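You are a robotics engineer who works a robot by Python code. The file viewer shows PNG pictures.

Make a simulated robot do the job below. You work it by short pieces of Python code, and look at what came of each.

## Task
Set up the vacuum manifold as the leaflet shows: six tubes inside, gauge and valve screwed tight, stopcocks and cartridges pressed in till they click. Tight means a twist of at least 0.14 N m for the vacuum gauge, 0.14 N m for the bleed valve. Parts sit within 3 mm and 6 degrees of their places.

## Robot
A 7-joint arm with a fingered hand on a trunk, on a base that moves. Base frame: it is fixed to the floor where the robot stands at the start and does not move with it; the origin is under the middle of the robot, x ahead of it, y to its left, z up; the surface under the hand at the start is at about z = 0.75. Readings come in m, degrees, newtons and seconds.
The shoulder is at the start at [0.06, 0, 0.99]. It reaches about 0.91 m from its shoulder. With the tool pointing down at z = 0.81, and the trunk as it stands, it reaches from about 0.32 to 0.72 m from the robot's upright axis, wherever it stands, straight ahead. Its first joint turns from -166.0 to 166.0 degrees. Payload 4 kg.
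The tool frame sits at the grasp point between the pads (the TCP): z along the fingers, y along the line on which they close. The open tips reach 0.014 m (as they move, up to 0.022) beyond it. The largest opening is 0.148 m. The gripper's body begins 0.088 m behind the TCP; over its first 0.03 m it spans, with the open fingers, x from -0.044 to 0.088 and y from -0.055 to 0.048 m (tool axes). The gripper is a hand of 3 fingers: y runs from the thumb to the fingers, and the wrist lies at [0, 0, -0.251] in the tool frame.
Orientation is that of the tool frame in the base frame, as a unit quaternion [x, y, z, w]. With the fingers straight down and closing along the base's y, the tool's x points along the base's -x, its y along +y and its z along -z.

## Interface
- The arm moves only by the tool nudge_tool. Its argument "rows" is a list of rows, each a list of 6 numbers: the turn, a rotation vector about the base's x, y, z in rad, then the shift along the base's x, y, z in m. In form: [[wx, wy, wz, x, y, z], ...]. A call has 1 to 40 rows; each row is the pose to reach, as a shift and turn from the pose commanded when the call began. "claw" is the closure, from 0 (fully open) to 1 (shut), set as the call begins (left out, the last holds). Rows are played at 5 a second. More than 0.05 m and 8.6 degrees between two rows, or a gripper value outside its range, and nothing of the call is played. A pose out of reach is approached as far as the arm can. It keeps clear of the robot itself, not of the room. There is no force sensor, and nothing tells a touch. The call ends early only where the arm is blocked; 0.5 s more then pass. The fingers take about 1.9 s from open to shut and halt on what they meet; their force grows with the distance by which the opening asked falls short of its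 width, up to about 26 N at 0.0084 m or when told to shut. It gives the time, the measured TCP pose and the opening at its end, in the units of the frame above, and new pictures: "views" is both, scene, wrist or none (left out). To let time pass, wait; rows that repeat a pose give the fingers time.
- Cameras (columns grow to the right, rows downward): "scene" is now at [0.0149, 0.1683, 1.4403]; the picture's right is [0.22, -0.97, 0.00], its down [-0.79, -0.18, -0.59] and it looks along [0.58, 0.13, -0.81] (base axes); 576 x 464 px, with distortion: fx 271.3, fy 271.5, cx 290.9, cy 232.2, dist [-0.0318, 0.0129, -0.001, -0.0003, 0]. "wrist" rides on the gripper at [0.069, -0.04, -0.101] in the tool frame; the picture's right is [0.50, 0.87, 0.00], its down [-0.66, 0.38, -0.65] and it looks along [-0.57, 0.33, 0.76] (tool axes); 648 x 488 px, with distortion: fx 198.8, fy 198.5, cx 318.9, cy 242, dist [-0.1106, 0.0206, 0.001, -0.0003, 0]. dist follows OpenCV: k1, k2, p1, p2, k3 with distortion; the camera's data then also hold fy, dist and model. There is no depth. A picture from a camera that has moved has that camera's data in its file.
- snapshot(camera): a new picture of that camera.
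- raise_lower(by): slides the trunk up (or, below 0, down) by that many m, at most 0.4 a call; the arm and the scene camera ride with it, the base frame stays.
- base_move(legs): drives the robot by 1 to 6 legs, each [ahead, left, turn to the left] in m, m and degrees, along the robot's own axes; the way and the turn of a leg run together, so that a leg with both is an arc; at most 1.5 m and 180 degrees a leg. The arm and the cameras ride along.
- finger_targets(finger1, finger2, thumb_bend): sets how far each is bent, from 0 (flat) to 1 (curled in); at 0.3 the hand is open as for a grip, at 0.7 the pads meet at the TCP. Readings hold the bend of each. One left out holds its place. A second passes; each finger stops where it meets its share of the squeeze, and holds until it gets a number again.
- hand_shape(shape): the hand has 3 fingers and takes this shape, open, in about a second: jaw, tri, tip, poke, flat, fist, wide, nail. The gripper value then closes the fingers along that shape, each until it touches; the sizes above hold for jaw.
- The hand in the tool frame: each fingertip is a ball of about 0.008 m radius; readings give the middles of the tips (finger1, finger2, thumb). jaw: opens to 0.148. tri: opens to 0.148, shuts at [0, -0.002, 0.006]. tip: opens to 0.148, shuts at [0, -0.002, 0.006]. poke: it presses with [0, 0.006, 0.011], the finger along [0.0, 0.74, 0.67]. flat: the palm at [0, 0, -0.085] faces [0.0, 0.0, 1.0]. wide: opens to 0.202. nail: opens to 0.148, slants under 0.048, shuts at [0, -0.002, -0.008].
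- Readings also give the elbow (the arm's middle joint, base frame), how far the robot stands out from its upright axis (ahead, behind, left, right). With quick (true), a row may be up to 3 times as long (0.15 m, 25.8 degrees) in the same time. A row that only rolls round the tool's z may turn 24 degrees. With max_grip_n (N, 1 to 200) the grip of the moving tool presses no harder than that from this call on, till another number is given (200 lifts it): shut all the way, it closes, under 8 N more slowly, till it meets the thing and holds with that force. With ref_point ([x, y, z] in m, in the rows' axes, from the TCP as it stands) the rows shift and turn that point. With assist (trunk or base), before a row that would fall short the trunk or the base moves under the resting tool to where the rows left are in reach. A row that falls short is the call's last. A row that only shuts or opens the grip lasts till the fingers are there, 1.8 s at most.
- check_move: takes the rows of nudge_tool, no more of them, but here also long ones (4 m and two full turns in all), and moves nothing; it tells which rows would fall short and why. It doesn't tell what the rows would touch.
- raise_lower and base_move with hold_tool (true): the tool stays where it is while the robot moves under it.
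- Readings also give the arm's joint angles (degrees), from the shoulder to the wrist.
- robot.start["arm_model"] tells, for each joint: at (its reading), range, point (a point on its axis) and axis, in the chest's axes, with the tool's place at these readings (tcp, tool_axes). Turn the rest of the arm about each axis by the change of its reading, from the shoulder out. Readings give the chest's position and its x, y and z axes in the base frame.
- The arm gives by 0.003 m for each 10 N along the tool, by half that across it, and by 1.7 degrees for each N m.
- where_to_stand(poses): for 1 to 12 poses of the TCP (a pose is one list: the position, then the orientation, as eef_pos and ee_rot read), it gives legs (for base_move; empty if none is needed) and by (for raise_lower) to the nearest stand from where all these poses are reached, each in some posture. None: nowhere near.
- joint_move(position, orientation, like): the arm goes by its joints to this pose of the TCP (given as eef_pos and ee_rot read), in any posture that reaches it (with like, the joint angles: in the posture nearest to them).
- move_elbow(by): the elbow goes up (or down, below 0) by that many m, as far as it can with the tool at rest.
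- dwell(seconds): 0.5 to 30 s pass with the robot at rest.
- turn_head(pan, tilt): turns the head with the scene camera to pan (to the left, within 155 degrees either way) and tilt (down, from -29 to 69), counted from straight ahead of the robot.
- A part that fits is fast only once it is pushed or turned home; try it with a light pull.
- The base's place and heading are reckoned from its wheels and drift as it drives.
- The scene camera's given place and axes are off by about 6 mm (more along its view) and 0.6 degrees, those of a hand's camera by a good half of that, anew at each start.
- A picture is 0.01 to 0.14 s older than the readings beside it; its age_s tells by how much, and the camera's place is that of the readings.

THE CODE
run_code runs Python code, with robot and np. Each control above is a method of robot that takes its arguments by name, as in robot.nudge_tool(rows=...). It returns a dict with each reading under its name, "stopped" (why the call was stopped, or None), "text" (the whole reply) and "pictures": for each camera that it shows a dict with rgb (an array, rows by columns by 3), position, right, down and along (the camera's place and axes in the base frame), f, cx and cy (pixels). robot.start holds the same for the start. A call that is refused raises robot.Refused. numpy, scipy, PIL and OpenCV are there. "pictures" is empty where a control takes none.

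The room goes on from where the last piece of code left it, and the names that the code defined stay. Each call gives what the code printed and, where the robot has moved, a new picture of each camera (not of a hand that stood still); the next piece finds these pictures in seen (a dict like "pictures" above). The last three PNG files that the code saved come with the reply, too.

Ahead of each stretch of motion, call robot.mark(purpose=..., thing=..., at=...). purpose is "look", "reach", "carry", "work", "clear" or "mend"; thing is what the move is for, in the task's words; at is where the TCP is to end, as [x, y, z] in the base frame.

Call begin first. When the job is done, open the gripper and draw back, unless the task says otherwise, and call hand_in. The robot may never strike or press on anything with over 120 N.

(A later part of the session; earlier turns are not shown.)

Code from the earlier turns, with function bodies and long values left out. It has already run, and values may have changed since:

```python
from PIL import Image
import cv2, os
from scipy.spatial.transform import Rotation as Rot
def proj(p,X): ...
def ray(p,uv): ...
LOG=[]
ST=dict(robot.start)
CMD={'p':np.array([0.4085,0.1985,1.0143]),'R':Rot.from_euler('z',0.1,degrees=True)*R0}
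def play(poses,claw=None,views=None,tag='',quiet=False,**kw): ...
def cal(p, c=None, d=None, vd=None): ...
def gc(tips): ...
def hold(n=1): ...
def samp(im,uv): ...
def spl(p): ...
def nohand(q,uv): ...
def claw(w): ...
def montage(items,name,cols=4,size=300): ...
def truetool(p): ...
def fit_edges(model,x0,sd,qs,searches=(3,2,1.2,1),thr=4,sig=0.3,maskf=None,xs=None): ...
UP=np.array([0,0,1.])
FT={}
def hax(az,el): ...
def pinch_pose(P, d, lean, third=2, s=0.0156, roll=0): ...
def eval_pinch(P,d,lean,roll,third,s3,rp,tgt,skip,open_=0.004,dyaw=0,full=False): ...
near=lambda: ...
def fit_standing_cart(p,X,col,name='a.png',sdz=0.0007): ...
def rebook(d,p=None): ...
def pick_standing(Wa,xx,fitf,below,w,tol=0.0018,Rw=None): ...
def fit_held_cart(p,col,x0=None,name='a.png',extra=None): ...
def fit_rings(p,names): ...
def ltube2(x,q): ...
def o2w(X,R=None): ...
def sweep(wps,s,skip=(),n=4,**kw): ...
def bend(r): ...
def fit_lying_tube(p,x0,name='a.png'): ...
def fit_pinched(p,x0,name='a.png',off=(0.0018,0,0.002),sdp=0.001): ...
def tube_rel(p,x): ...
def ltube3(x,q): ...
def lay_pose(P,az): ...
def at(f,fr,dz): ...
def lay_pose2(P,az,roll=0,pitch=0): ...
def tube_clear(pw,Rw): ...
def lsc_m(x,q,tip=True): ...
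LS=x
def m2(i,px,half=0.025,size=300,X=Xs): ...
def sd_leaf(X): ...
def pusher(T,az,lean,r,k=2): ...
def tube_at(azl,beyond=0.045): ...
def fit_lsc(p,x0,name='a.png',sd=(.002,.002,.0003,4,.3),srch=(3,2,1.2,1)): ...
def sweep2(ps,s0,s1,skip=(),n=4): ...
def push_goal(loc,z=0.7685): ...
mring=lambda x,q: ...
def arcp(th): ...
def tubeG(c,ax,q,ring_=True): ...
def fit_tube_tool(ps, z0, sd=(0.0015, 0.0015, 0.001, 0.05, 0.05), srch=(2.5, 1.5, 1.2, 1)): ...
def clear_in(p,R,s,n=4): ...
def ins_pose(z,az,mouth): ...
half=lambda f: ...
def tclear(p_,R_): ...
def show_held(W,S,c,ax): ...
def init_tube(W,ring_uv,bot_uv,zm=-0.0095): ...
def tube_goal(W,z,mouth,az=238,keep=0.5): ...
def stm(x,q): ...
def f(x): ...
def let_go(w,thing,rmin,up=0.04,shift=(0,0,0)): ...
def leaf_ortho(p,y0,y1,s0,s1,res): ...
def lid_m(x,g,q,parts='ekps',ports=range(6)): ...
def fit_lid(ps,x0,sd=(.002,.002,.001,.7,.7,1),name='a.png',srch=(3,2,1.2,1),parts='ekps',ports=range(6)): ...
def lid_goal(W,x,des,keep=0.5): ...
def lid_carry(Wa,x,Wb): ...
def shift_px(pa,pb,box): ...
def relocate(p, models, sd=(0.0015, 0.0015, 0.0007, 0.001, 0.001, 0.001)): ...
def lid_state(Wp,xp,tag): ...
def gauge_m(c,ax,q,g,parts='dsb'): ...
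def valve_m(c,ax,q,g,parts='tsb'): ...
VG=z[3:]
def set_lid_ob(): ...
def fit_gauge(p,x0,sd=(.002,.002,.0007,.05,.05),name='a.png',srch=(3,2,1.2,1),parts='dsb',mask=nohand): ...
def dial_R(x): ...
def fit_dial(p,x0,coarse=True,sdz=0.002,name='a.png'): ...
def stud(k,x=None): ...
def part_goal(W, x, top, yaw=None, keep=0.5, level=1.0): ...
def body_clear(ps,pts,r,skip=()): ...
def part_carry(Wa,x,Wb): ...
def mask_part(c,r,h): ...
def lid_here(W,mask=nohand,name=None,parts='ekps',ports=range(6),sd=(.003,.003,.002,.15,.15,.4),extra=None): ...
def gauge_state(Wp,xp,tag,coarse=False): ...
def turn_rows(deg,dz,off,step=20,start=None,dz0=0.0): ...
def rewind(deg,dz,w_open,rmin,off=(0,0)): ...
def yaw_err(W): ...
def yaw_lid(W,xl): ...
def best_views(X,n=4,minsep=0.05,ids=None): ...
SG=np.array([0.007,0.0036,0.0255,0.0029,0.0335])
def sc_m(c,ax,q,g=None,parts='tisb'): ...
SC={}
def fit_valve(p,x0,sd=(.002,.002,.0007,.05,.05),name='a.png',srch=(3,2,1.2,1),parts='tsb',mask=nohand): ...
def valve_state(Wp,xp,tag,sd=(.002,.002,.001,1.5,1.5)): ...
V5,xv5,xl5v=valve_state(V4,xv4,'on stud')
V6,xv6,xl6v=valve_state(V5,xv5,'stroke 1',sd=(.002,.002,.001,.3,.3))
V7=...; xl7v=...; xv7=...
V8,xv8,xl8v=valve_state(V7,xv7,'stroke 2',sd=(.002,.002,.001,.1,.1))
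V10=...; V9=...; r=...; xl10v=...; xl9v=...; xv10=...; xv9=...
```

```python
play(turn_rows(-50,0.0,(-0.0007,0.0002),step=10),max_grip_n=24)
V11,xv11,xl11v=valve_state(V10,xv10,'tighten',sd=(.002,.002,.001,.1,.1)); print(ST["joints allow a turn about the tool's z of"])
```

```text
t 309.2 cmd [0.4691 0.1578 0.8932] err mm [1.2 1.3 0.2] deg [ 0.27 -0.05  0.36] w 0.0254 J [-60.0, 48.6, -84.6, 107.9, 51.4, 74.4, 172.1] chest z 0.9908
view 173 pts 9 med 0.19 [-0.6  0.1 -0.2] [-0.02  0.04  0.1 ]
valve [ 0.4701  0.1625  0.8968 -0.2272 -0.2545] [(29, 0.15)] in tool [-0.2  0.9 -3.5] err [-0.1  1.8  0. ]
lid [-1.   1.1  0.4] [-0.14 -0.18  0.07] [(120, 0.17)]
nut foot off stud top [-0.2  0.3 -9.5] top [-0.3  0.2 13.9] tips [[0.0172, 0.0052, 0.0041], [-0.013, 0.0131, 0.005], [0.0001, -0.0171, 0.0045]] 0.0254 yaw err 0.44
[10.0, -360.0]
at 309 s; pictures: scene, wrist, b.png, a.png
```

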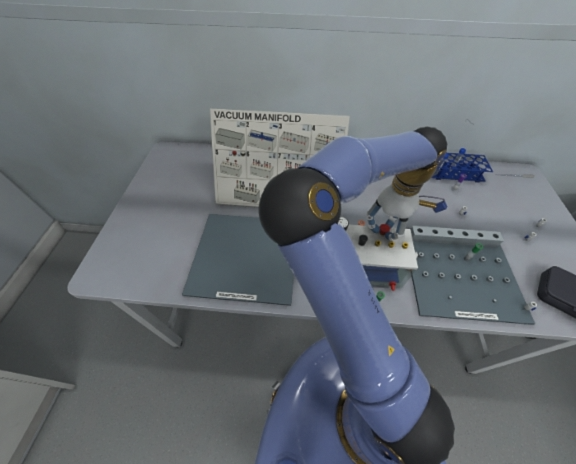

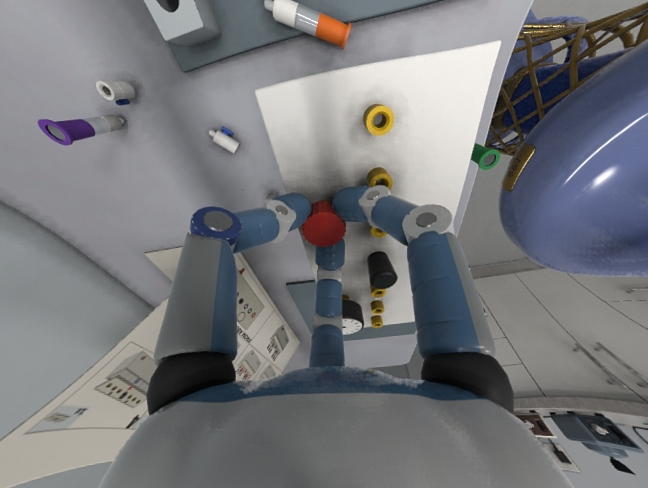

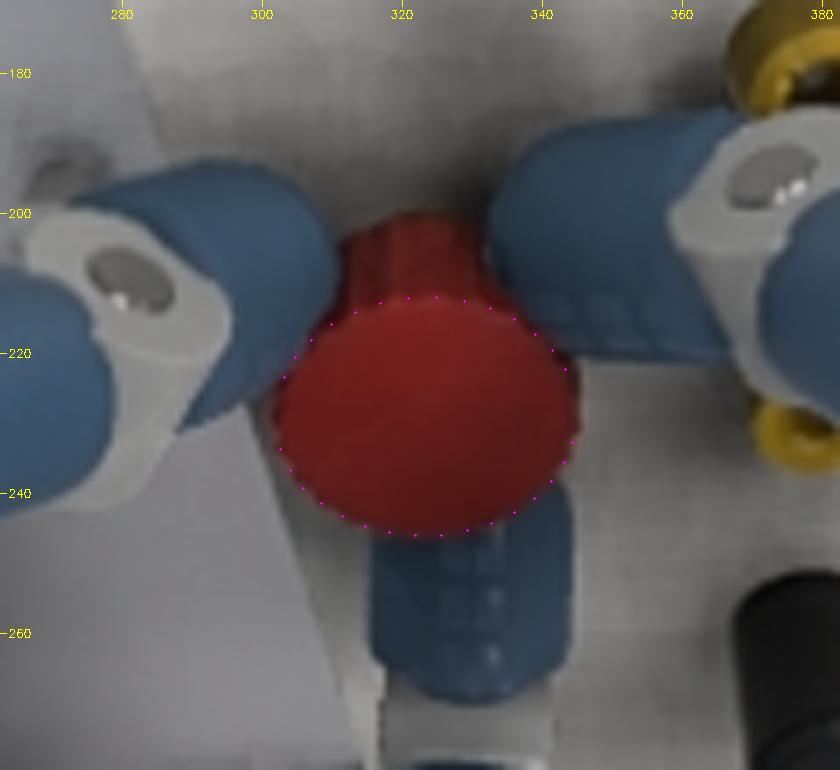

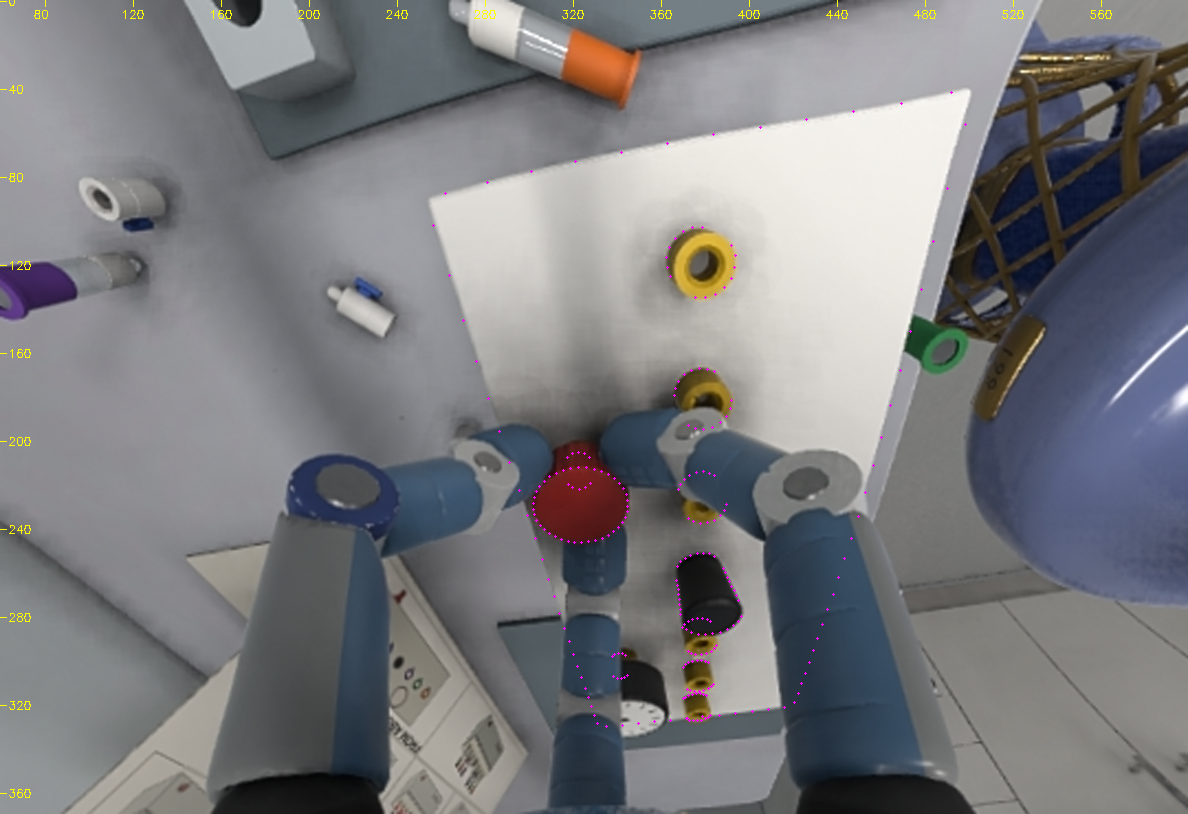

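```python
J0=ST['joint angles']; q0=Rot.from_quat(ST['ee_rot'])
robot.mark(purpose='clear',thing='bleed valve',at=(CMD['p']+UP*0.05).tolist())
r=play(hold(1),claw=claw(0.040)); print(r['fingertips'],gc(r['fingertips']))
V12,xv12,xl12v=valve_state(V11,xv11,'released',sd=(.002,.002,.001,.1,.1))
print('hand vs lid',yaw_lid(V11,xl11v),yaw_lid(V12,xl12v),'reading',np.degrees((Rot.from_quat(ST['ee_rot'])*q0.inv()).as_rotvec()).round(2),J0,ST['joint angles'])
```

```text
t 310.3 cmd [0.4691 0.1578 0.8932] err mm [ 1.3 -0.5  0.7] deg [ 0.12 -0.01  0.16] w 0.0408 J [-60.0, 48.6, -84.7, 107.8, 51.2, 74.6, 172.4] chest z 0.9907
[[0.0233, 0.0119, 0.0059], [-0.0224, 0.0145, 0.0045], [-0.0005, -0.0275, 0.0054]] (array([-0.00034124, -0.00070758]), np.float64(0.02679289489810555))
view 174 pts 13 med 0.19 [-0.6 -0.7 -0.9] [-0.03  0.06  0.08]
valve [ 0.4703  0.1624  0.8962 -0.1861 -0.1756] [(30, 0.12)] in tool [-0.9  0.6 -2.2] err [-0.5  1.2  0.7]
lid [-0.8  1.1 -0.2] [-0.05 -0.41  0.12] [(125, 0.21)]
nut foot off stud top [-0.3  0.2 -9.4] top [-0.3  0.1 14. ] tips [[0.0233, 0.0119, 0.0059], [-0.0224, 0.0145, 0.0045], [-0.0005, -0.0275, 0.0054]] 0.0408 yaw err 0.22
hand vs lid 49.48261346883053 49.21693294445069 reading [-0.15  0.05 -0.2 ] [-60.0, 48.6, -84.6, 107.9, 51.4, 74.4, 172.1] [-60.0, 48.6, -84.7, 107.8, 51.2, 74.6, 172.4]
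at 310 s; pictures: scene, wrist, b.png, a.png
```

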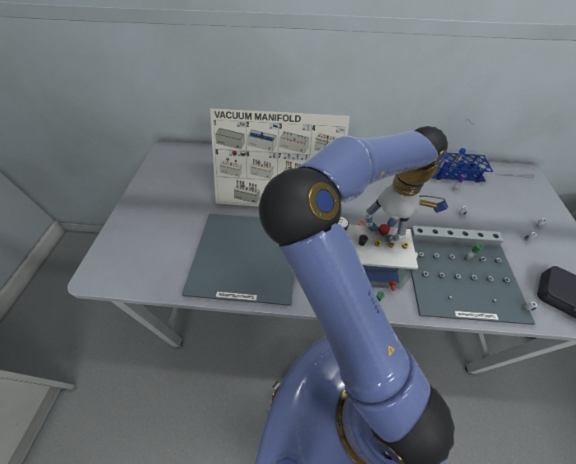

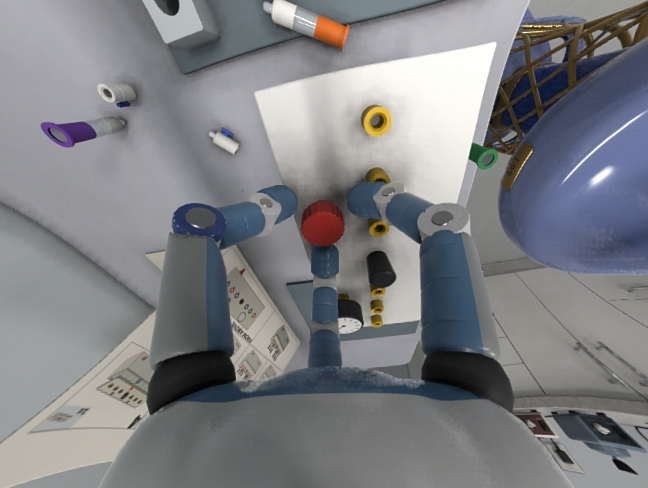

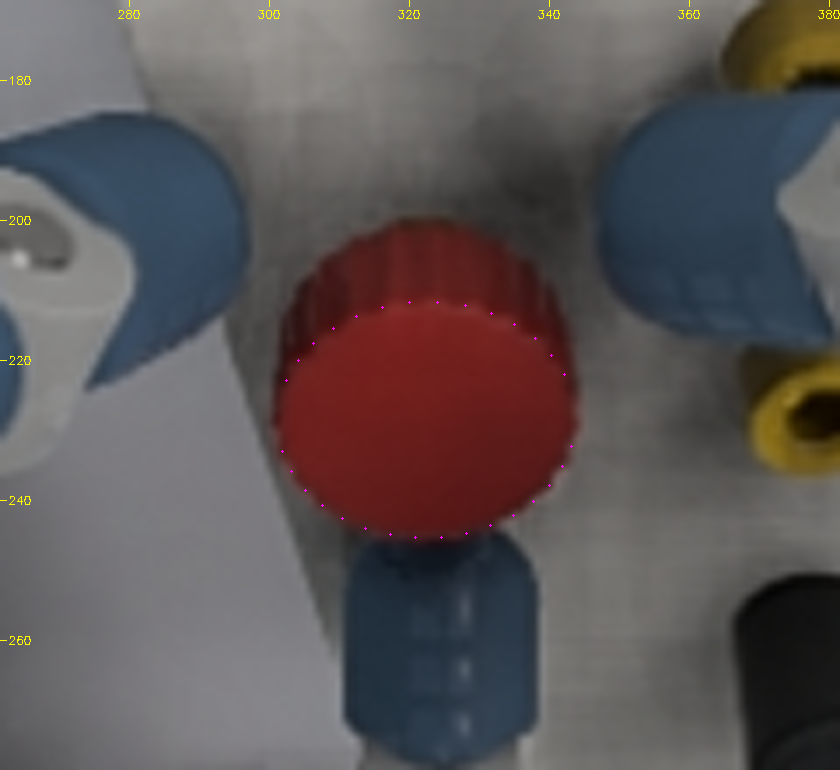

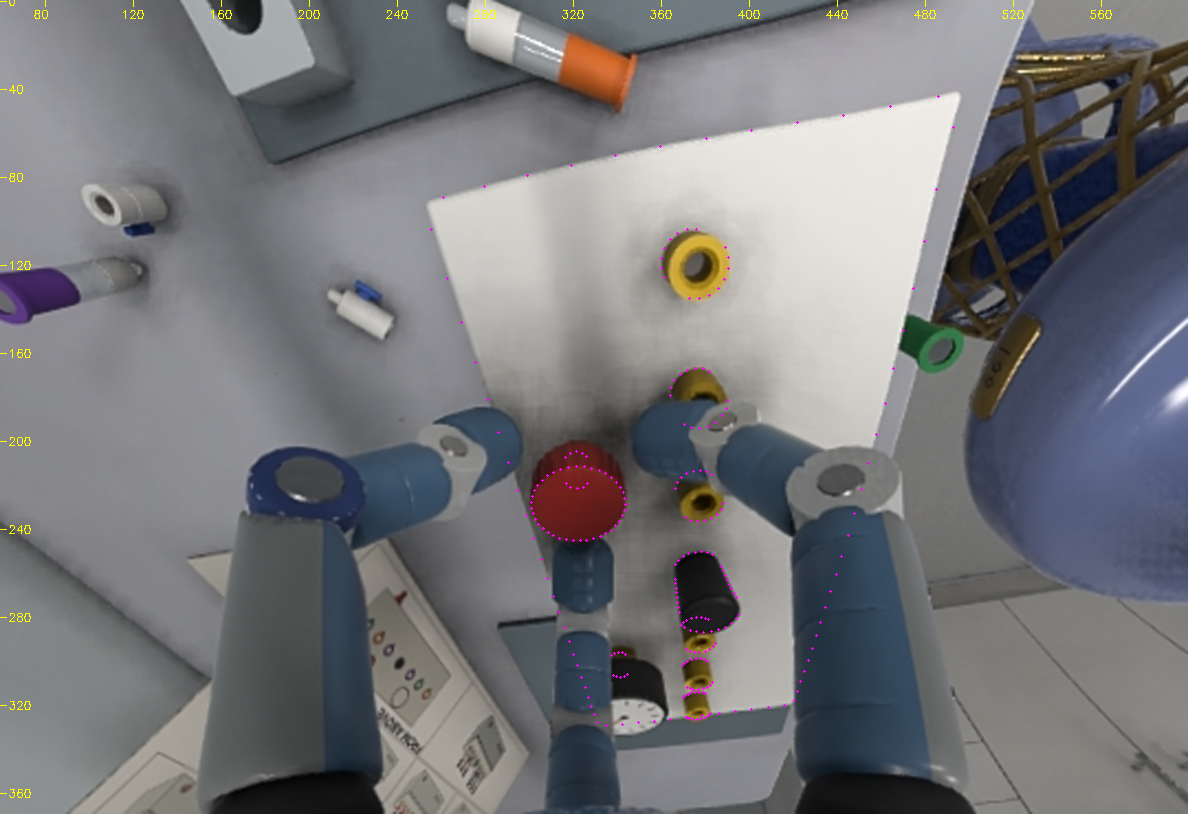

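```python
robot.mark(purpose='work',thing='bleed valve',at=CMD['p'].tolist())
play(turn_rows(138,0.0,(-0.0005,0.0002),step=23))
V13,xv13,xl13v=valve_state(V12,np.r_[xv12[:3],0,0],'rewound',sd=(.002,.002,.001,.1,.1))
tp,tR=truetool(V13); m=tR.inv().apply(stud(-1,xl13v)+UP*0.014-tp); print('stud axis in tool',(m*1000).round(1))
d=np.clip((m-[-0.0004,-0.0002,0])*0.6,-0.001,0.001); d[2]=0
r=play([(CMD['p']+CMD['R'].apply(d),CMD['R'])],claw=claw(0.015),max_grip_n=200,quiet=True); print(r['fingertips'],r['width'])
play(turn_rows(-48,-0.0003,(-0.0004,-0.0002),step=8))
V14,xv14,xl14v=valve_state(V13,xv13,'tighten 2',sd=(.002,.002,.001,.1,.1))
```

```text
t 312.0 cmd [0.4696 0.1587 0.8932] err mm [-0.2 -0.1  2.2] deg [-0.33 -0.06  0.32] w 0.039 J [-47.0, 26.0, -55.3, 107.7, 24.9, 59.1, 55.9] chest z 0.9906
view 175 pts 1 med 0.63 [-0.4  0.1  0. ] [ 0.    0.02 -0.02]
valve [ 0.4713  0.1609  0.8965 -0.514  -0.2086] [(27, 0.14)] in tool [ 0.1  0.2 -0.9] err [-0.3  0.1  2.3]
lid [0.3 0.4 0.3] [-0.06 -0.14  0.1 ] [(86, 0.19)]
nut foot off stud top [-0.3 -0.6 -9.5] top [-0.5 -0.7 13.9] tips [[0.0236, 0.0125, 0.006], [-0.0235, 0.0141, 0.0061], [0.0, -0.0278, 0.0058]] 0.039 yaw err 0.29
stud axis in tool [ 0.7 -0.3 -1. ]
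[[0.0162, 0.0091, 0.0053], [-0.0149, 0.0099, 0.0056], [0.0, -0.0183, 0.0053]] 0.0237
t 314.9 cmd [0.47   0.1587 0.8929] err mm [ 1.8 -0.3  0.8] deg [-0.24 -0.18  0.26] w 0.0228 J [-54.0, 32.4, -66.8, 107.6, 33.8, 62.6, 96.3] chest z 0.9906
view 176 pts 8 med 0.42 [-1.2 -0.4  1.3] [ 0.01  0.08 -0.08]
valve [ 0.4694  0.1617  0.8976 -0.535   0.0676] [(28, 0.14)] in tool [-1.3  1.1 -3. ] err [-0.7  1.   1.7]
lid [-1.1  0.9  1.2] [-0.15 -0.35  0.05] [(82, 0.24)]
nut foot off stud top [-0.6 -0.4 -9.6] top [-0.8 -0.4 13.8] tips [[0.0161, -0.0001, 0.0031], [-0.0085, 0.0164, 0.0032], [-0.0005, -0.0173, 0.0053]] 0.0228 yaw err 0.29
at 315 s; pictures: scene, wrist, b.png, a.png
```

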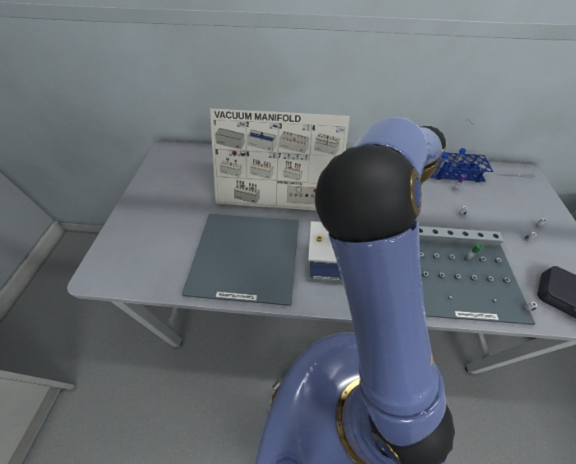

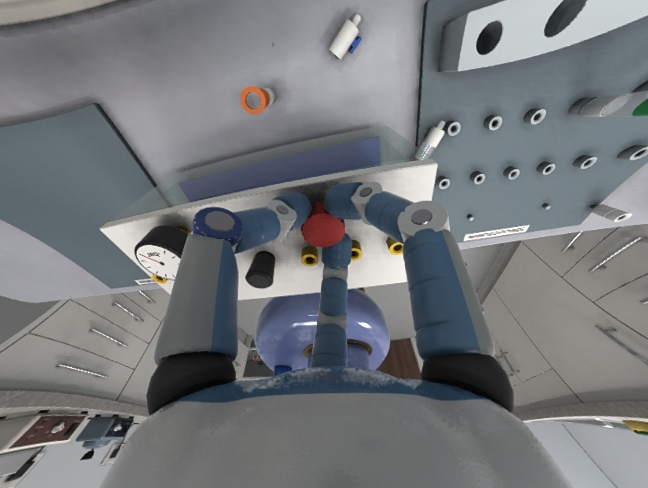

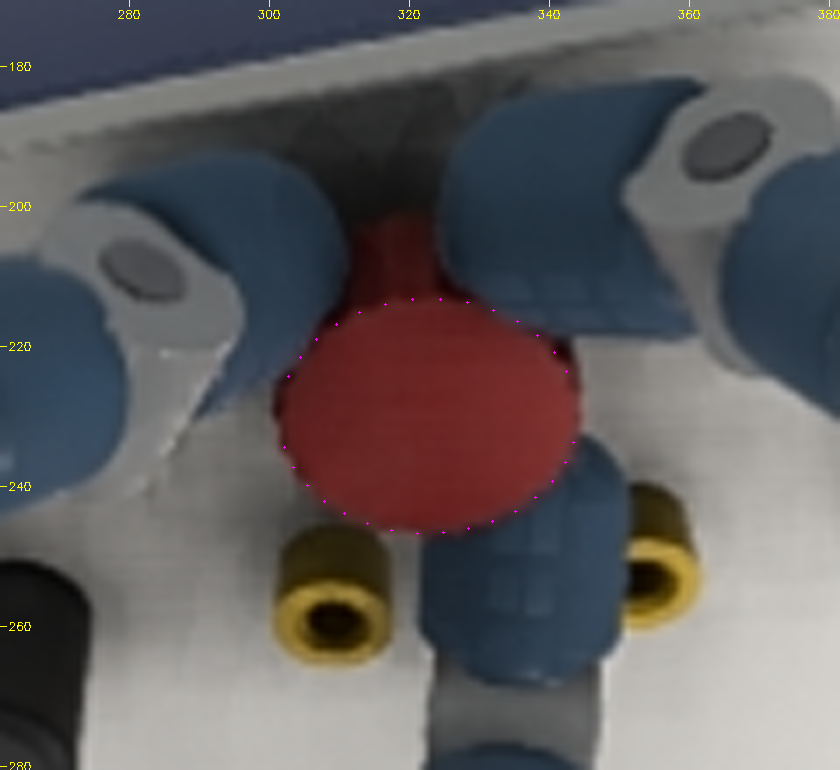

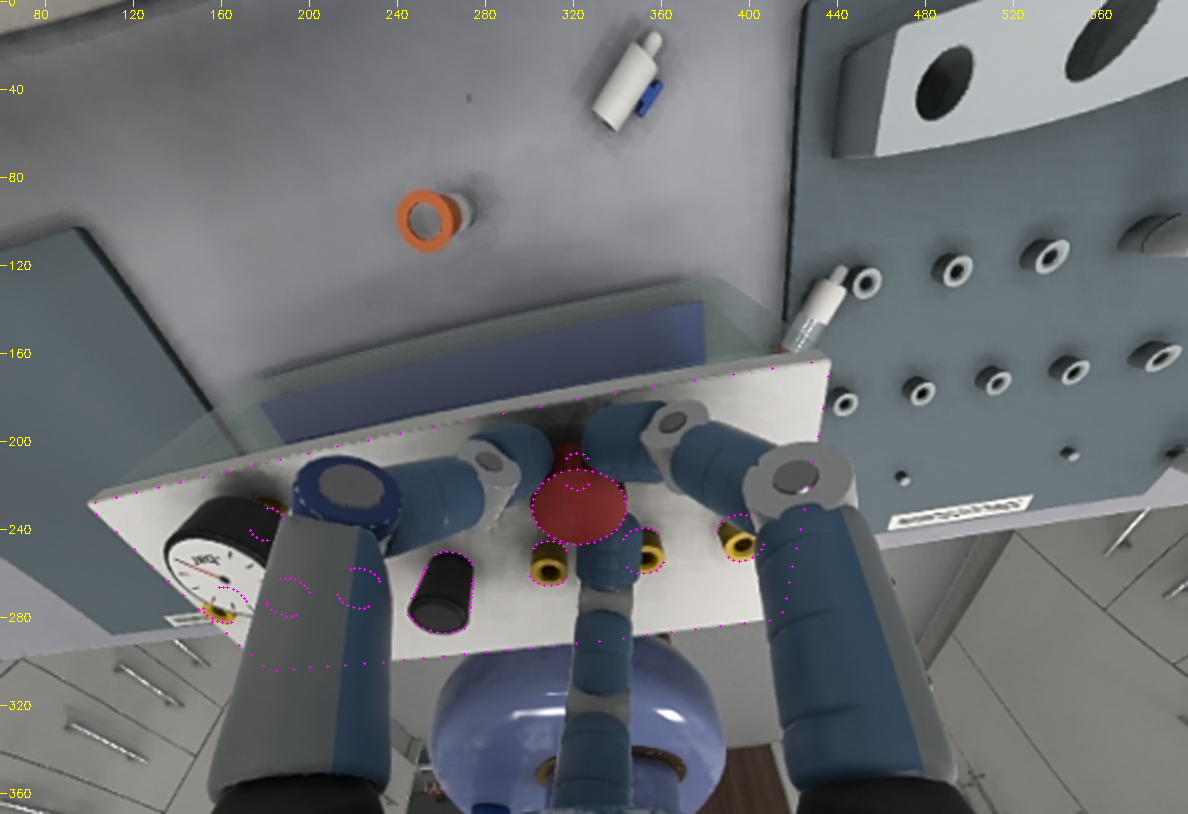

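```python
def rib_profile(p,x,xl,n=720):
    q=cal(p); a=np.arange(n)/n*2*np.pi; c=np.array(x[:3]); D=np.c_[np.cos(a+np.radians(xl[5])),np.sin(a+np.radians(xl[5])),np.zeros(n)]
    sp=spl(p); out=[]
    v=q['position']-c; v[2]=0; v/=np.linalg.norm(v); far=(D@v)<-0.05; near=(D@v)>0.55
    rr=np.linspace(-0.0012,0.0012,9); I=np.array([samp(sp,proj(q,c+D*(VG[0]+r))) for r in rr])
    red=(I[...,0]-0.5*(I[...,1]+I[...,2])).mean(0)
    side=np.mean([samp(sp,proj(q,c+D*VG[0]-UP*h))[:,0] for h in np.linspace(0.003,0.010,6)],0)
    return a,red,far,side,near
from scipy.ndimage import gaussian_filter1d as gf
def rib_phase(p,x,xl,Ns=(16,18,20,22,24,26,28,30,32,36)):
    a,red,far,side,near=rib_profile(p,x,xl); o=[]
    for sig,m in ((red,far),(side,near)):
        h=(sig-gf(sig,16,mode='wrap'))*m; o.append({N:(h*np.exp(-1j*N*a)).sum()/m.sum() for N in Ns})
    return o
for p,x,xl in ((V7,xv7,xl7v),(V9,xv9,xl9v),(V12,xv12,xl12v),(V13,xv13,xl13v)):
    o=rib_phase(p,x,xl)
    for d in o: print(p['id'],{N:(round(abs(z),2),round(-np.degrees(np.angle(z))/N,1)) for N,z in d.items()})
```

```text
169 {16: (np.float64(0.05), np.float64(8.5)), 18: (np.float64(0.06), np.float64(-6.5)), 20: (np.float64(0.23), np.float64(-7.2)), 22: (np.float64(0.25), np.float64(-6.3)), 24: (np.float64(1.03), np.float64(3.2)), 26: (np.float64(0.19), np.float64(-3.9)), 28: (np.float64(0.14), np.float64(4.7)), 30: (np.float64(0.0), np.float64(-1.8)), 32: (np.float64(0.05), np.float64(2.5)), 36: (np.float64(0.02), np.float64(0.6))}
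169 {16: (np.float64(0.85), np.float64(-9.3)), 18: (np.float64(1.82), np.float64(3.5)), 20: (np.float64(0.65), np.float64(-2.2)), 22: (np.float64(0.84), np.float64(-5.5)), 24: (np.float64(0.36), np.float64(-0.1)), 26: (np.float64(0.61), np.float64(-6.4)), 28: (np.float64(0.92), np.float64(3.7)), 30: (np.float64(0.63), np.float64(-1.6)), 32: (np.float64(0.29), np.float64(0.6)), 36: (np.float64(0.08), np.float64(-4.4))}
171 {16: (np.float64(0.06), np.float64(1.1)), 18: (np.float64(0.18), np.float64(9.7)), 20: (np.float64(0.06), np.float64(8.7)), 22: (np.float64(0.27), np.float64(-6.6)), 24: (np.float64(1.0), np.float64(2.9)), 26: (np.float64(0.03), np.float64(-0.1)), 28: (np.float64(0.06), np.float64(2.9)), 30: (np.float64(0.06), np.float64(5.5)), 32: (np.float64(0.04), np.float64(0.2)), 36: (np.float64(0.02), np.float64(-1.2))}
171 {16: (np.float64(1.06), np.float64(10.0)), 18: (np.float64(1.51), np.float64(0.9)), 20: (np.float64(0.18), np.float64(-1.9)), 22: (np.float64(0.75), np.float64(-5.9)), 24: (np.float64(0.6), np.float64(-1.1)), 26: (np.float64(0.41), np.float64(-6.5)), 28: (np.float64(0.91), np.float64(5.9)), 30: (np.float64(0.58), np.float64(0.7)), 32: (np.float64(0.14), np.float64(1.7)), 36: (np.float64(0.17), np.float64(-1.5))}
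174 {16: (np.float64(0.13), np.float64(-3.1)), 18: (np.float64(0.08), np.float64(-1.7)), 20: (np.float64(0.03), np.float64(1.9)), 22: (np.float64(0.08), np.float64(-2.9)), 24: (np.float64(0.83), np.float64(2.2)), 26: (np.float64(0.15), np.float64(6.5)), 28: (np.float64(0.04), np.float64(0.4)), 30: (np.float64(0.03), np.float64(-5.3)), 32: (np.float64(0.01), np.float64(-3.8)), 36: (np.float64(0.02), np.float64(1.0))}
174 {16: (np.float64(0.65), np.float64(-3.2)), 18: (np.float64(1.37), np.float64(7.0)), 20: (np.float64(0.75), np.float64(-0.4)), 22: (np.float64(1.26), np.float64(-7.0)), 24: (np.float64(0.9), np.float64(-0.7)), 26: (np.float64(0.5), np.float64(5.0)), 28: (np.float64(0.59), np.float64(0.5)), 30: (np.float64(0.42), np.float64(-5.7)), 32: (np.float64(0.24), np.float64(-4.3)), 36: (np.float64(0.15), np.float64(-0.9))}
175 {16: (np.float64(0.25), np.float64(-4.4)), 18: (np.float64(0.12), np.float64(4.1)), 20: (np.float64(0.11), np.float64(4.8)), 22: (np.float64(0.36), np.float64(-1.1)), 24: (np.float64(0.71), np.float64(2.6)), 26: (np.float64(0.04), np.float64(-4.2)), 28: (np.float64(0.1), np.float64(-4.0)), 30: (np.float64(0.07), np.float64(1.6)), 32: (np.float64(0.06), np.float64(0.7)), 36: (np.float64(0.05), np.float64(2.4))}
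175 {16: (np.float64(0.98), np.float64(-6.9)), 18: (np.float64(1.13), np.float64(0.6)), 20: (np.float64(0.57), np.float64(-7.8)), 22: (np.float64(0.64), np.float64(-0.8)), 24: (np.float64(0.5), np.float64(-5.9)), 26: (np.float64(0.45), np.float64(-0.6)), 28: (np.float64(0.57), np.float64(-5.6)), 30: (np.float64(0.47), np.float64(-1.3)), 32: (np.float64(0.24), np.float64(4.5)), 36: (np.float64(0.26), np.float64(4.0))}
at 315 s; pictures: none, as the robot has not moved
```

```python
J0=ST['joint angles']; q0=Rot.from_quat(ST['ee_rot'])
robot.mark(purpose='clear',thing='bleed valve',at=(CMD['p']+UP*0.05).tolist())
r=play(hold(1),claw=claw(0.041)); print(r['fingertips'],gc(r['fingertips']))
V15,xv15,xl15v=valve_state(V14,np.r_[xv14[:3],0,0],'released',sd=(.002,.002,.001,.1,.1))
print('hand vs lid',yaw_lid(V14,xl14v),yaw_lid(V15,xl15v),'reading',np.degrees((Rot.from_quat(ST['ee_rot'])*q0.inv()).as_rotvec()).round(2),J0,ST['joint angles'])
for p,x,xl in ((V5,xv5,xl5v),(V6,xv6,xl6v),(V7,xv7,xl7v),(V8,xv8,xl8v),(V9,xv9,xl9v),(V10,xv10,xl10v),(V11,xv11,xl11v),(V12,xv12,xl12v),(V13,xv13,xl13v),(V14,xv14,xl14v),(V15,xv15,xl15v)):
    z=rib_phase(p,x,xl,(24,))[0][24]; print(p['id'],round(abs(z),2),round(-np.degrees(np.angle(z))/24,1))
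```

```text
t 316.3 cmd [0.47   0.1587 0.8929] err mm [0.6 0.4 2.3] deg [-0.2  -0.07  0.15] w 0.0412 J [-54.2, 32.4, -67.1, 107.8, 33.7, 62.7, 96.7] chest z 0.9906
[[0.025, 0.0134, 0.0059], [-0.024, 0.0137, 0.0061], [0.0004, -0.0283, 0.0059]] (array([ 0.0004158, -0.0002032]), np.float64(0.02809680062533008))
view 177 pts 6 med 0.40 [-0.3 -0.5  0.9] [ 0.01  0.06 -0.04]
valve [0.4696 0.1616 0.8969 0.0622 0.0024] [(30, 0.14)] in tool [ 0.2  0.4 -1.6] err [-2.2  1.1  2.3]
lid [-1.3  0.8  0.8] [-0.01 -0.24  0.13] [(104, 0.14)]
nut foot off stud top [-0.7 -0.4 -9.7] top [-0.6 -0.4 13.7] tips [[0.025, 0.0134, 0.0059], [-0.024, 0.0137, 0.0061], [0.0004, -0.0283, 0.0059]] 0.0412 yaw err 0.06
hand vs lid 139.35045018654793 139.0454567000456 reading [ 0.03  0.11 -0.11] [-54.0, 32.4, -66.8, 107.6, 33.8, 62.6, 96.3] [-54.2, 32.4, -67.1, 107.8, 33.7, 62.7, 96.7]
167 0.86 2.6
168 0.82 3.8
169 1.03 3.2
170 0.7 3.7
171 1.0 2.9
172 0.98 -1.9
173 0.8 2.4
174 0.83 2.2
175 0.71 2.6
176 0.93 1.6
177 0.85 2.2
at 316 s; pictures: scene, wrist, b.png, a.png
```

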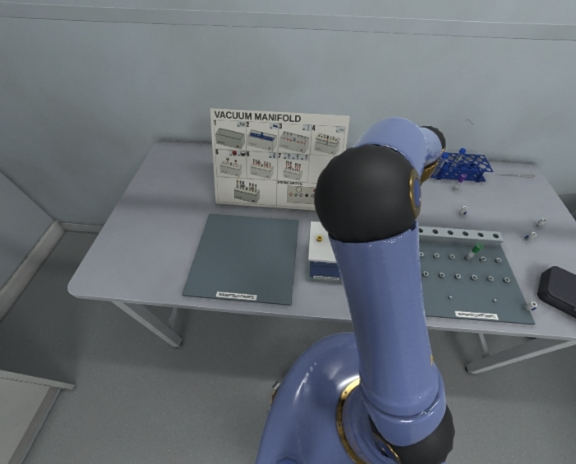

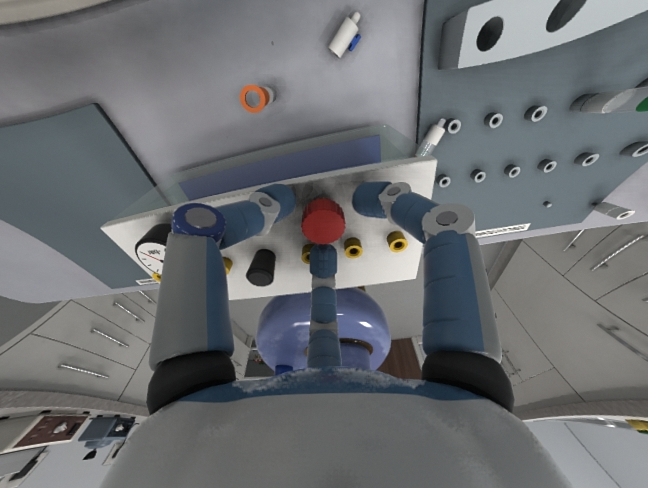

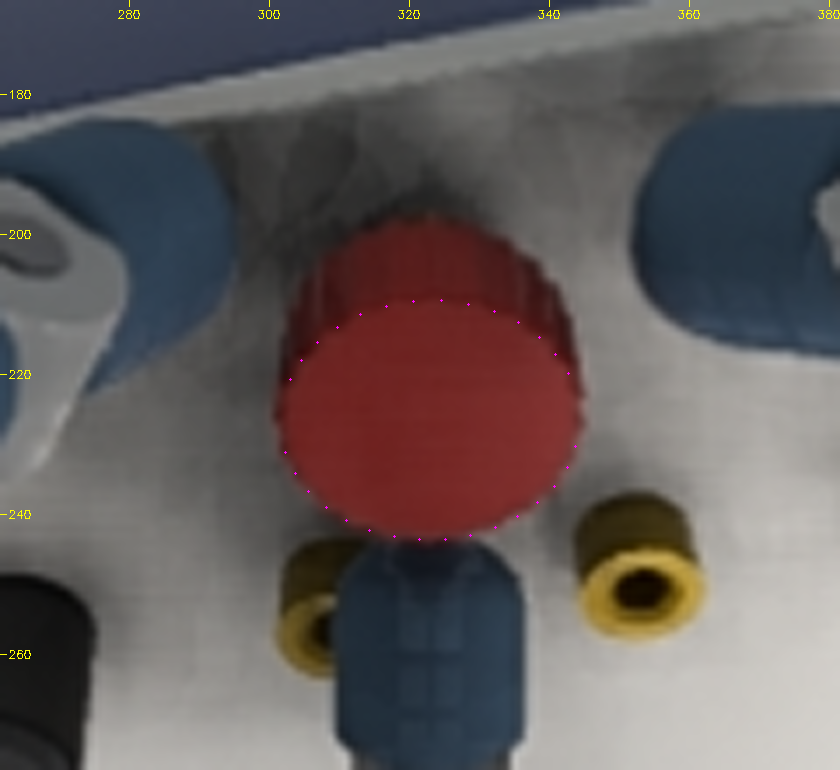

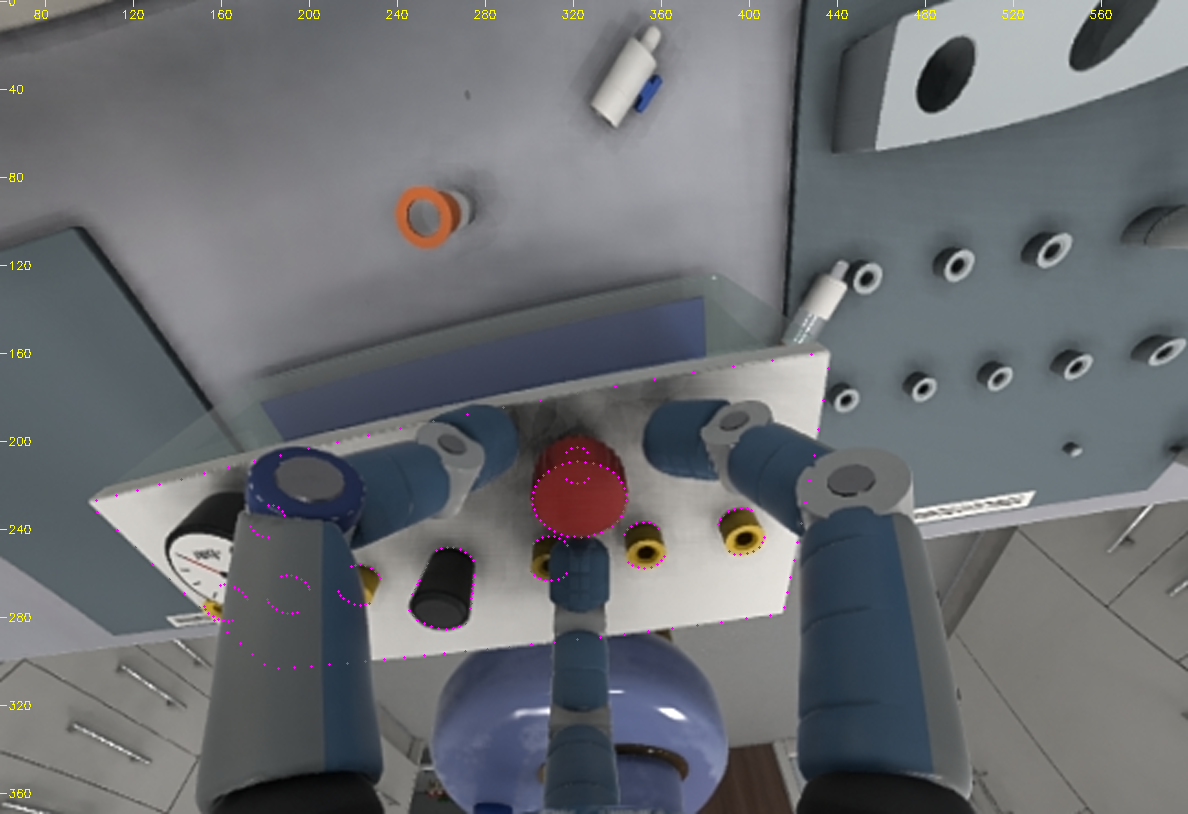

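```python
L_=LOG if isinstance(LOG,list) else list(LOG.values())
print([(p['id'],p.get('tag')) for p in L_ if p['cam']=='wrist' and 70<=p['id']<=146])
print(FT)
Xc=LS[:3]-hax(LS[3],LS[4])*0.015
ids=best_views(Xc,8,0.03); print(ids)
montage([(LOG[i],Xc,0.022,None) for i in ids]+[(LOG[i],SC['s1']-[0,0,0.016],0.022,None) for i in (102,95,47,173)],'a.png',4,330)
```

```text
[(70, 'g2 over ring'), (71, 'g2 at ring'), (72, 'g2 in ring'), (74, 'g2 parked'), (75, 'hover tube'), (76, 'at tube'), (77, 'pinched'), (78, 'lifted'), (80, 'lifted2'), (82, 'hover tube 2'), (83, 'at tube 2'), (84, 'pinched 2'), (85, 'lifted 2'), (86, 'at tube 3'), (87, 'pinched 3'), (88, 'seated'), (89, 'lifted 3'), (90, 'in lane'), (92, 'nail open'), (93, 'nail 26'), (94, 'over lying SC'), (95, 'on SC'), (96, 'SC slid'), (97, 'SC left'), (98, 'pusher hover'), (99, 'pushed'), (100, 'cradle hover'), (101, 'cradle'), (102, 'cradled'), (103, 'raised 20'), (105, 'raised 43'), (107, 'upright tube'), (109, 'over hole 4'), (111, 'in hole 4'), (113, 'tube down'), (115, 'six tubes'), (117, 'regrip'), (119, 'tube on plate'), (121, 'above standing tube'), (122, 'at standing tube'), (123, 'regripped'), (124, 'over hole 4 again'), (125, 'tube in'), (126, 'six tubes'), (128, 'stand C'), (130, 'over lid'), (132, 'at lid'), (133, 'lid lifted'), (134, 'lid over chamber'), (136, 'lid low'), (138, 'lid in'), (140, 'lid down'), (142, 'over gauge'), (143, 'at gauge'), (144, 'gauge gripped'), (145, 'gauge over stud')]
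{'open': (array([ 0.0828,  0.0773, -0.0198,  0.0658, -0.0495]), array([ 0.08134199,  0.0772    , -0.0203    ,  0.0666    , -0.0505    ])), 'half': (array([ 0.0361,  0.0441, -0.0185,  0.0607, -0.0464]), array([ 0.03608462,  0.0509    , -0.015     ,  0.0593    , -0.0462    ])), 'shut': (array([ 0.0142,  0.0257, -0.0173,  0.0469, -0.0418]), array([ 0.01192686,  0.0299    , -0.0142    ,  0.0442    , -0.0424    ]))}
[103, 88, 95, 80, 93, 70, 69, 97]
at 316 s; pictures: a.png
```

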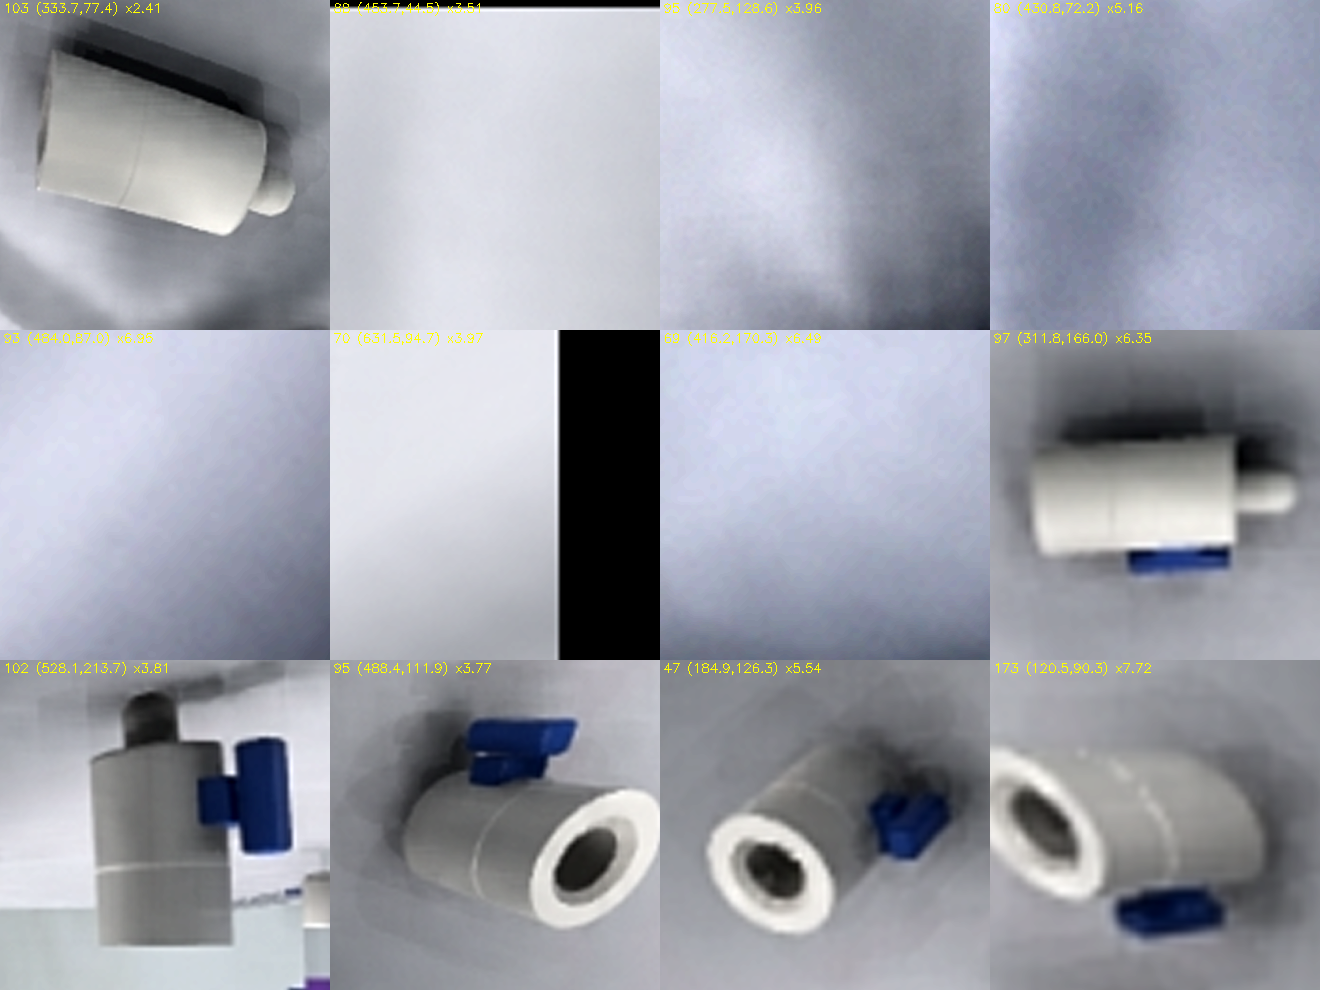

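```python
from scipy.optimize import minimize
def sc_frame(ax,az):
    ax=np.array(ax,float); h=hax(az,0); h=h-ax*(h@ax); h/=np.linalg.norm(h); return np.array([h,np.cross(ax,h),ax]).T
HB=np.array([0.0097,0.0125,0.0022,0.0105,0.0245,0.0022,0.0145,0.0205])  # bar r0,r1,hw,a0,a1, stem hw,b0,b1
def ray_box(o,d,lo,hi):
    with np.errstate(divide='ignore',invalid='ignore'):
        t0=(lo-o)/d; t1=(hi-o)/d
    a=np.minimum(t0,t1).max(1); b=np.maximum(t0,t1).min(1); return np.where(a<b,a,np.inf)
def ray_cyl(o,d,r,z0,z1):
    A=d[:,0]**2+d[:,1]**2; B=o[0]*d[:,0]+o[1]*d[:,1]; Cc=o[0]**2+o[1]**2-r*r; D=B*B-A*Cc; s=np.sqrt(np.maximum(D,0))
    ta=(-B-s)/A; tb=(-B+s)/A; u0=(z0-o[2])/d[:,2]; u1=(z1-o[2])/d[:,2]
    a=np.maximum(ta,np.minimum(u0,u1)); b=np.minimum(tb,np.maximum(u0,u1)); return np.where((D>0)&(a<b),a,np.inf)
class BlueFit:
    def __init__(s,p,c,ax,ss=4,usemask=True):
        s.q=q=cal(p); ax=np.array(ax); F=sc_frame(ax,0) if abs(ax[0])<0.9 else sc_frame(ax,90)
        P=np.array([c-ax*a+F[:,0]*0.016*np.cos(t)+F[:,1]*0.016*np.sin(t) for a in(0.008,0.027) for t in np.arange(12)*np.pi/6]); uv=proj(q,P)
        x0,y0=np.maximum(uv.min(0).astype(int)-2,0); x1,y1=np.minimum(uv.max(0).astype(int)+3,[648,488]); s.box=(x0,y0,x1,y1); s.ss=ss
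        im=p['rgb'][y0:y1,x0:x1].astype(float); b=im[...,2]-0.5*(im[...,0]+im[...,1]); rb=(im[...,2]+8)/(im[...,0]+8); rg=(im[...,2]+8)/(im[...,1]+8)
        bg=np.median(b); top=np.percentile(b[rg>1.6],60) if (rg>1.6).any() else bg+40
        s.I=np.clip((b-min(bg,15))/(top-min(bg,15)),0,1)*np.clip((rg-1.25)/0.25,0,1)
        U,V=np.meshgrid(x0+(np.arange((x1-x0)*ss)+.5)/ss-.5,y0+(np.arange((y1-y0)*ss)+.5)/ss-.5); s.sh=U.shape; s.D=ray(q,np.c_[U.ravel(),V.ravel()])
        U,V=np.meshgrid(np.arange(x0,x1),np.arange(y0,y1)); s.m=nohand(q,np.c_[U.ravel(),V.ravel()]).reshape(U.shape) if usemask else np.ones(U.shape,bool)
    def render(s,c,F,H):
        o=F.T@(s.q['position']-c); d=s.D@F
        tb=np.minimum(ray_box(o,d,np.array([H[0],-H[2],-H[4]]),np.array([H[1],H[2],-H[3]])),ray_box(o,d,np.array([0.005,-H[5],-H[7]]),np.array([H[0],H[5],-H[6]])))
        M=(tb<ray_cyl(o,d,0.007,-0.0255,0)).astype(np.float32).reshape(s.sh)
        return cv2.GaussianBlur(cv2.resize(M,(s.I.shape[1],s.I.shape[0]),interpolation=cv2.INTER_AREA),(0,0),0.6)
    def cost(s,c,F,H=None): return (((s.render(c,F,HB if H is None else H)-s.I)*s.m)**2).sum()
def refit_top(p,c):
    x,s,st=fit_edges(lambda x,q:sc_m(x,UP,q,np.r_[SG[0],0.004,SG[2:]],'tis'),c,[.002,.002,.0005],[cal(p)],searches=(4,2,1.2,1),thr=4,maskf=nohand); return x
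vs=[(LOG[i],refit_top(LOG[i],SC['s1'])) for i in (95,47,173,174)]
BF=[BlueFit(p,c,UP) for p,c in vs]
A=np.arange(0,360,6.); cs=[sum(b.cost(c,sc_frame(UP,a)) for b,(p,c) in zip(BF,vs)) for a in A]; a0=A[np.argmin(cs)]; print(a0)
f=lambda z:sum(b.cost(c,sc_frame(UP,a0+z[0]*3),HB+z[1:]*0.001)/b.I.sum()**0.5 for b,(p,c) in zip(BF,vs))+0.01*(z[1:]**2).sum()
r=minimize(f,np.zeros(9),method='Powell',options=dict(xtol=0.03,ftol=1e-3,maxfev=900)); print(r.fun,a0+r.x[0]*3,(HB+r.x[1:]*0.001)*1000)
H1=HB+r.x[1:]*0.001; a1=a0+r.x[0]*3
ims=[cv2.resize(np.dstack([b.I,b.render(c,sc_frame(UP,a1),H1),b.I*0]),(300,300),interpolation=cv2.INTER_NEAREST) for b,(p,c) in zip(BF,vs)]
Image.fromarray((np.hstack(ims)*255).astype(np.uint8)).save('a.png')
```

```text
60.0
2.739039932514595 58.646487365365374 [ 9.82734858 12.40991998  1.17445649 10.92950602 24.27958913  2.33164432
 15.88976208 19.73853002]
at 316 s; pictures: a.png
```

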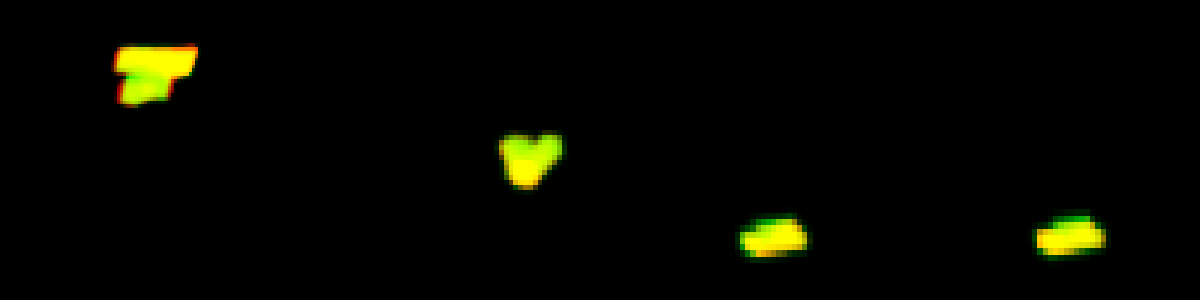

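```python
HB=H1.copy(); SAZ={'s1':a1}
def handle_az(views,a0=None,span=180,step=4.):
    BF=[(BlueFit(p,c,ax,usemask=um),c,ax) for p,c,ax,um in views]
    f=lambda a:sum(b.cost(c,sc_frame(ax,a))/max(b.I.sum(),3)**0.5 for b,c,ax in BF)
    A=(0 if a0 is None else a0)+np.arange(-span,span+.1,step); a=A[np.argmin([f(a) for a in A])]
    A=a+np.arange(-5,5.1,1.0); cs=np.array([f(a) for a in A]); k=np.polyfit(A-a,cs,2); a=a+np.clip(-k[1]/2/k[0],-5,5) if k[0]>0 else A[np.argmin(cs)]
    ims=[cv2.resize(np.dstack([b.I,b.render(c,sc_frame(ax,a),HB),b.I*0]),(200,200),interpolation=cv2.INTER_NEAREST) for b,c,ax in BF]
    return a%360,f(a),(np.hstack(ims)*255).astype(np.uint8)
rows=[]
for k,ids in {'s2':(41,47,72),'s3':(144,74,60),'s4':(63,41,45),'s5':(35,163,164)}.items():
    a,cst,im=handle_az([(LOG[i],refit_top(LOG[i],SC[k]),UP,True) for i in ids]); SAZ[k]=a; print(k,round(a,1),round(cst,2)); rows.append(im)
print(SAZ)
# lying one: roll
xs=[fit_lsc(LOG[i],LS,name=None) for i in (97,172,177)]
Image.fromarray(np.vstack(rows)).save('a.png')
for i,x in zip((97,172,177),xs):
    ax=hax(x[3],x[4]); b=BlueFit(LOG[i],x[:3],ax); h0=np.cross(UP,ax); h0/=np.linalg.norm(h0); out=[]
    for rl in range(-50,11,5):
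        h=h0*np.cos(np.radians(rl))+UP*np.sin(np.radians(rl)); h-=ax*(h@ax); out.append(round(b.cost(x[:3],np.array([h,np.cross(ax,h),ax]).T),1))
    print(i,out)
```

```text
s2 232.1 1.74
s3 96.8 1.03
s4 350.8 3.69
s5 244.3 1.43
{'s1': np.float64(58.646487365365374), 's2': np.float64(232.1345167627008), 's3': np.float64(96.80048770162695), 's4': np.float64(350.8438639496863), 's5': np.float64(244.33272623485038)}
SC [  0.5675   0.1451   0.759  140.683   -0.5147] [(46, 0.29)]
SC [  0.5672   0.1453   0.7586 141.1922  -0.4654] [(47, 0.15)]
SC [  0.5672   0.1453   0.7585 141.1848  -0.5073] [(44, 0.15)]
97 [np.float64(19.7), np.float64(19.7), np.float64(19.7), np.float64(16.4), np.float64(10.6), np.float64(6.2), np.float64(8.3), np.float64(15.5), np.float64(20.9), np.float64(29.2), np.float64(36.6), np.float64(43.0), np.float64(45.9)]
172 [np.float64(46.4), np.float64(31.8), np.float64(19.4), np.float64(10.3), np.float64(5.3), np.float64(3.4), np.float64(3.6), np.float64(4.7), np.float64(6.2), np.float64(7.1), np.float64(8.8), np.float64(11.6), np.float64(17.1)]
177 [np.float64(54.8), np.float64(46.9), np.float64(36.7), np.float64(23.5), np.float64(10.5), np.float64(4.0), np.float64(3.4), np.float64(6.3), np.float64(10.5), np.float64(13.9), np.float64(16.7), np.float64(18.2), np.float64(20.1)]
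at 316 s; pictures: a.png
```

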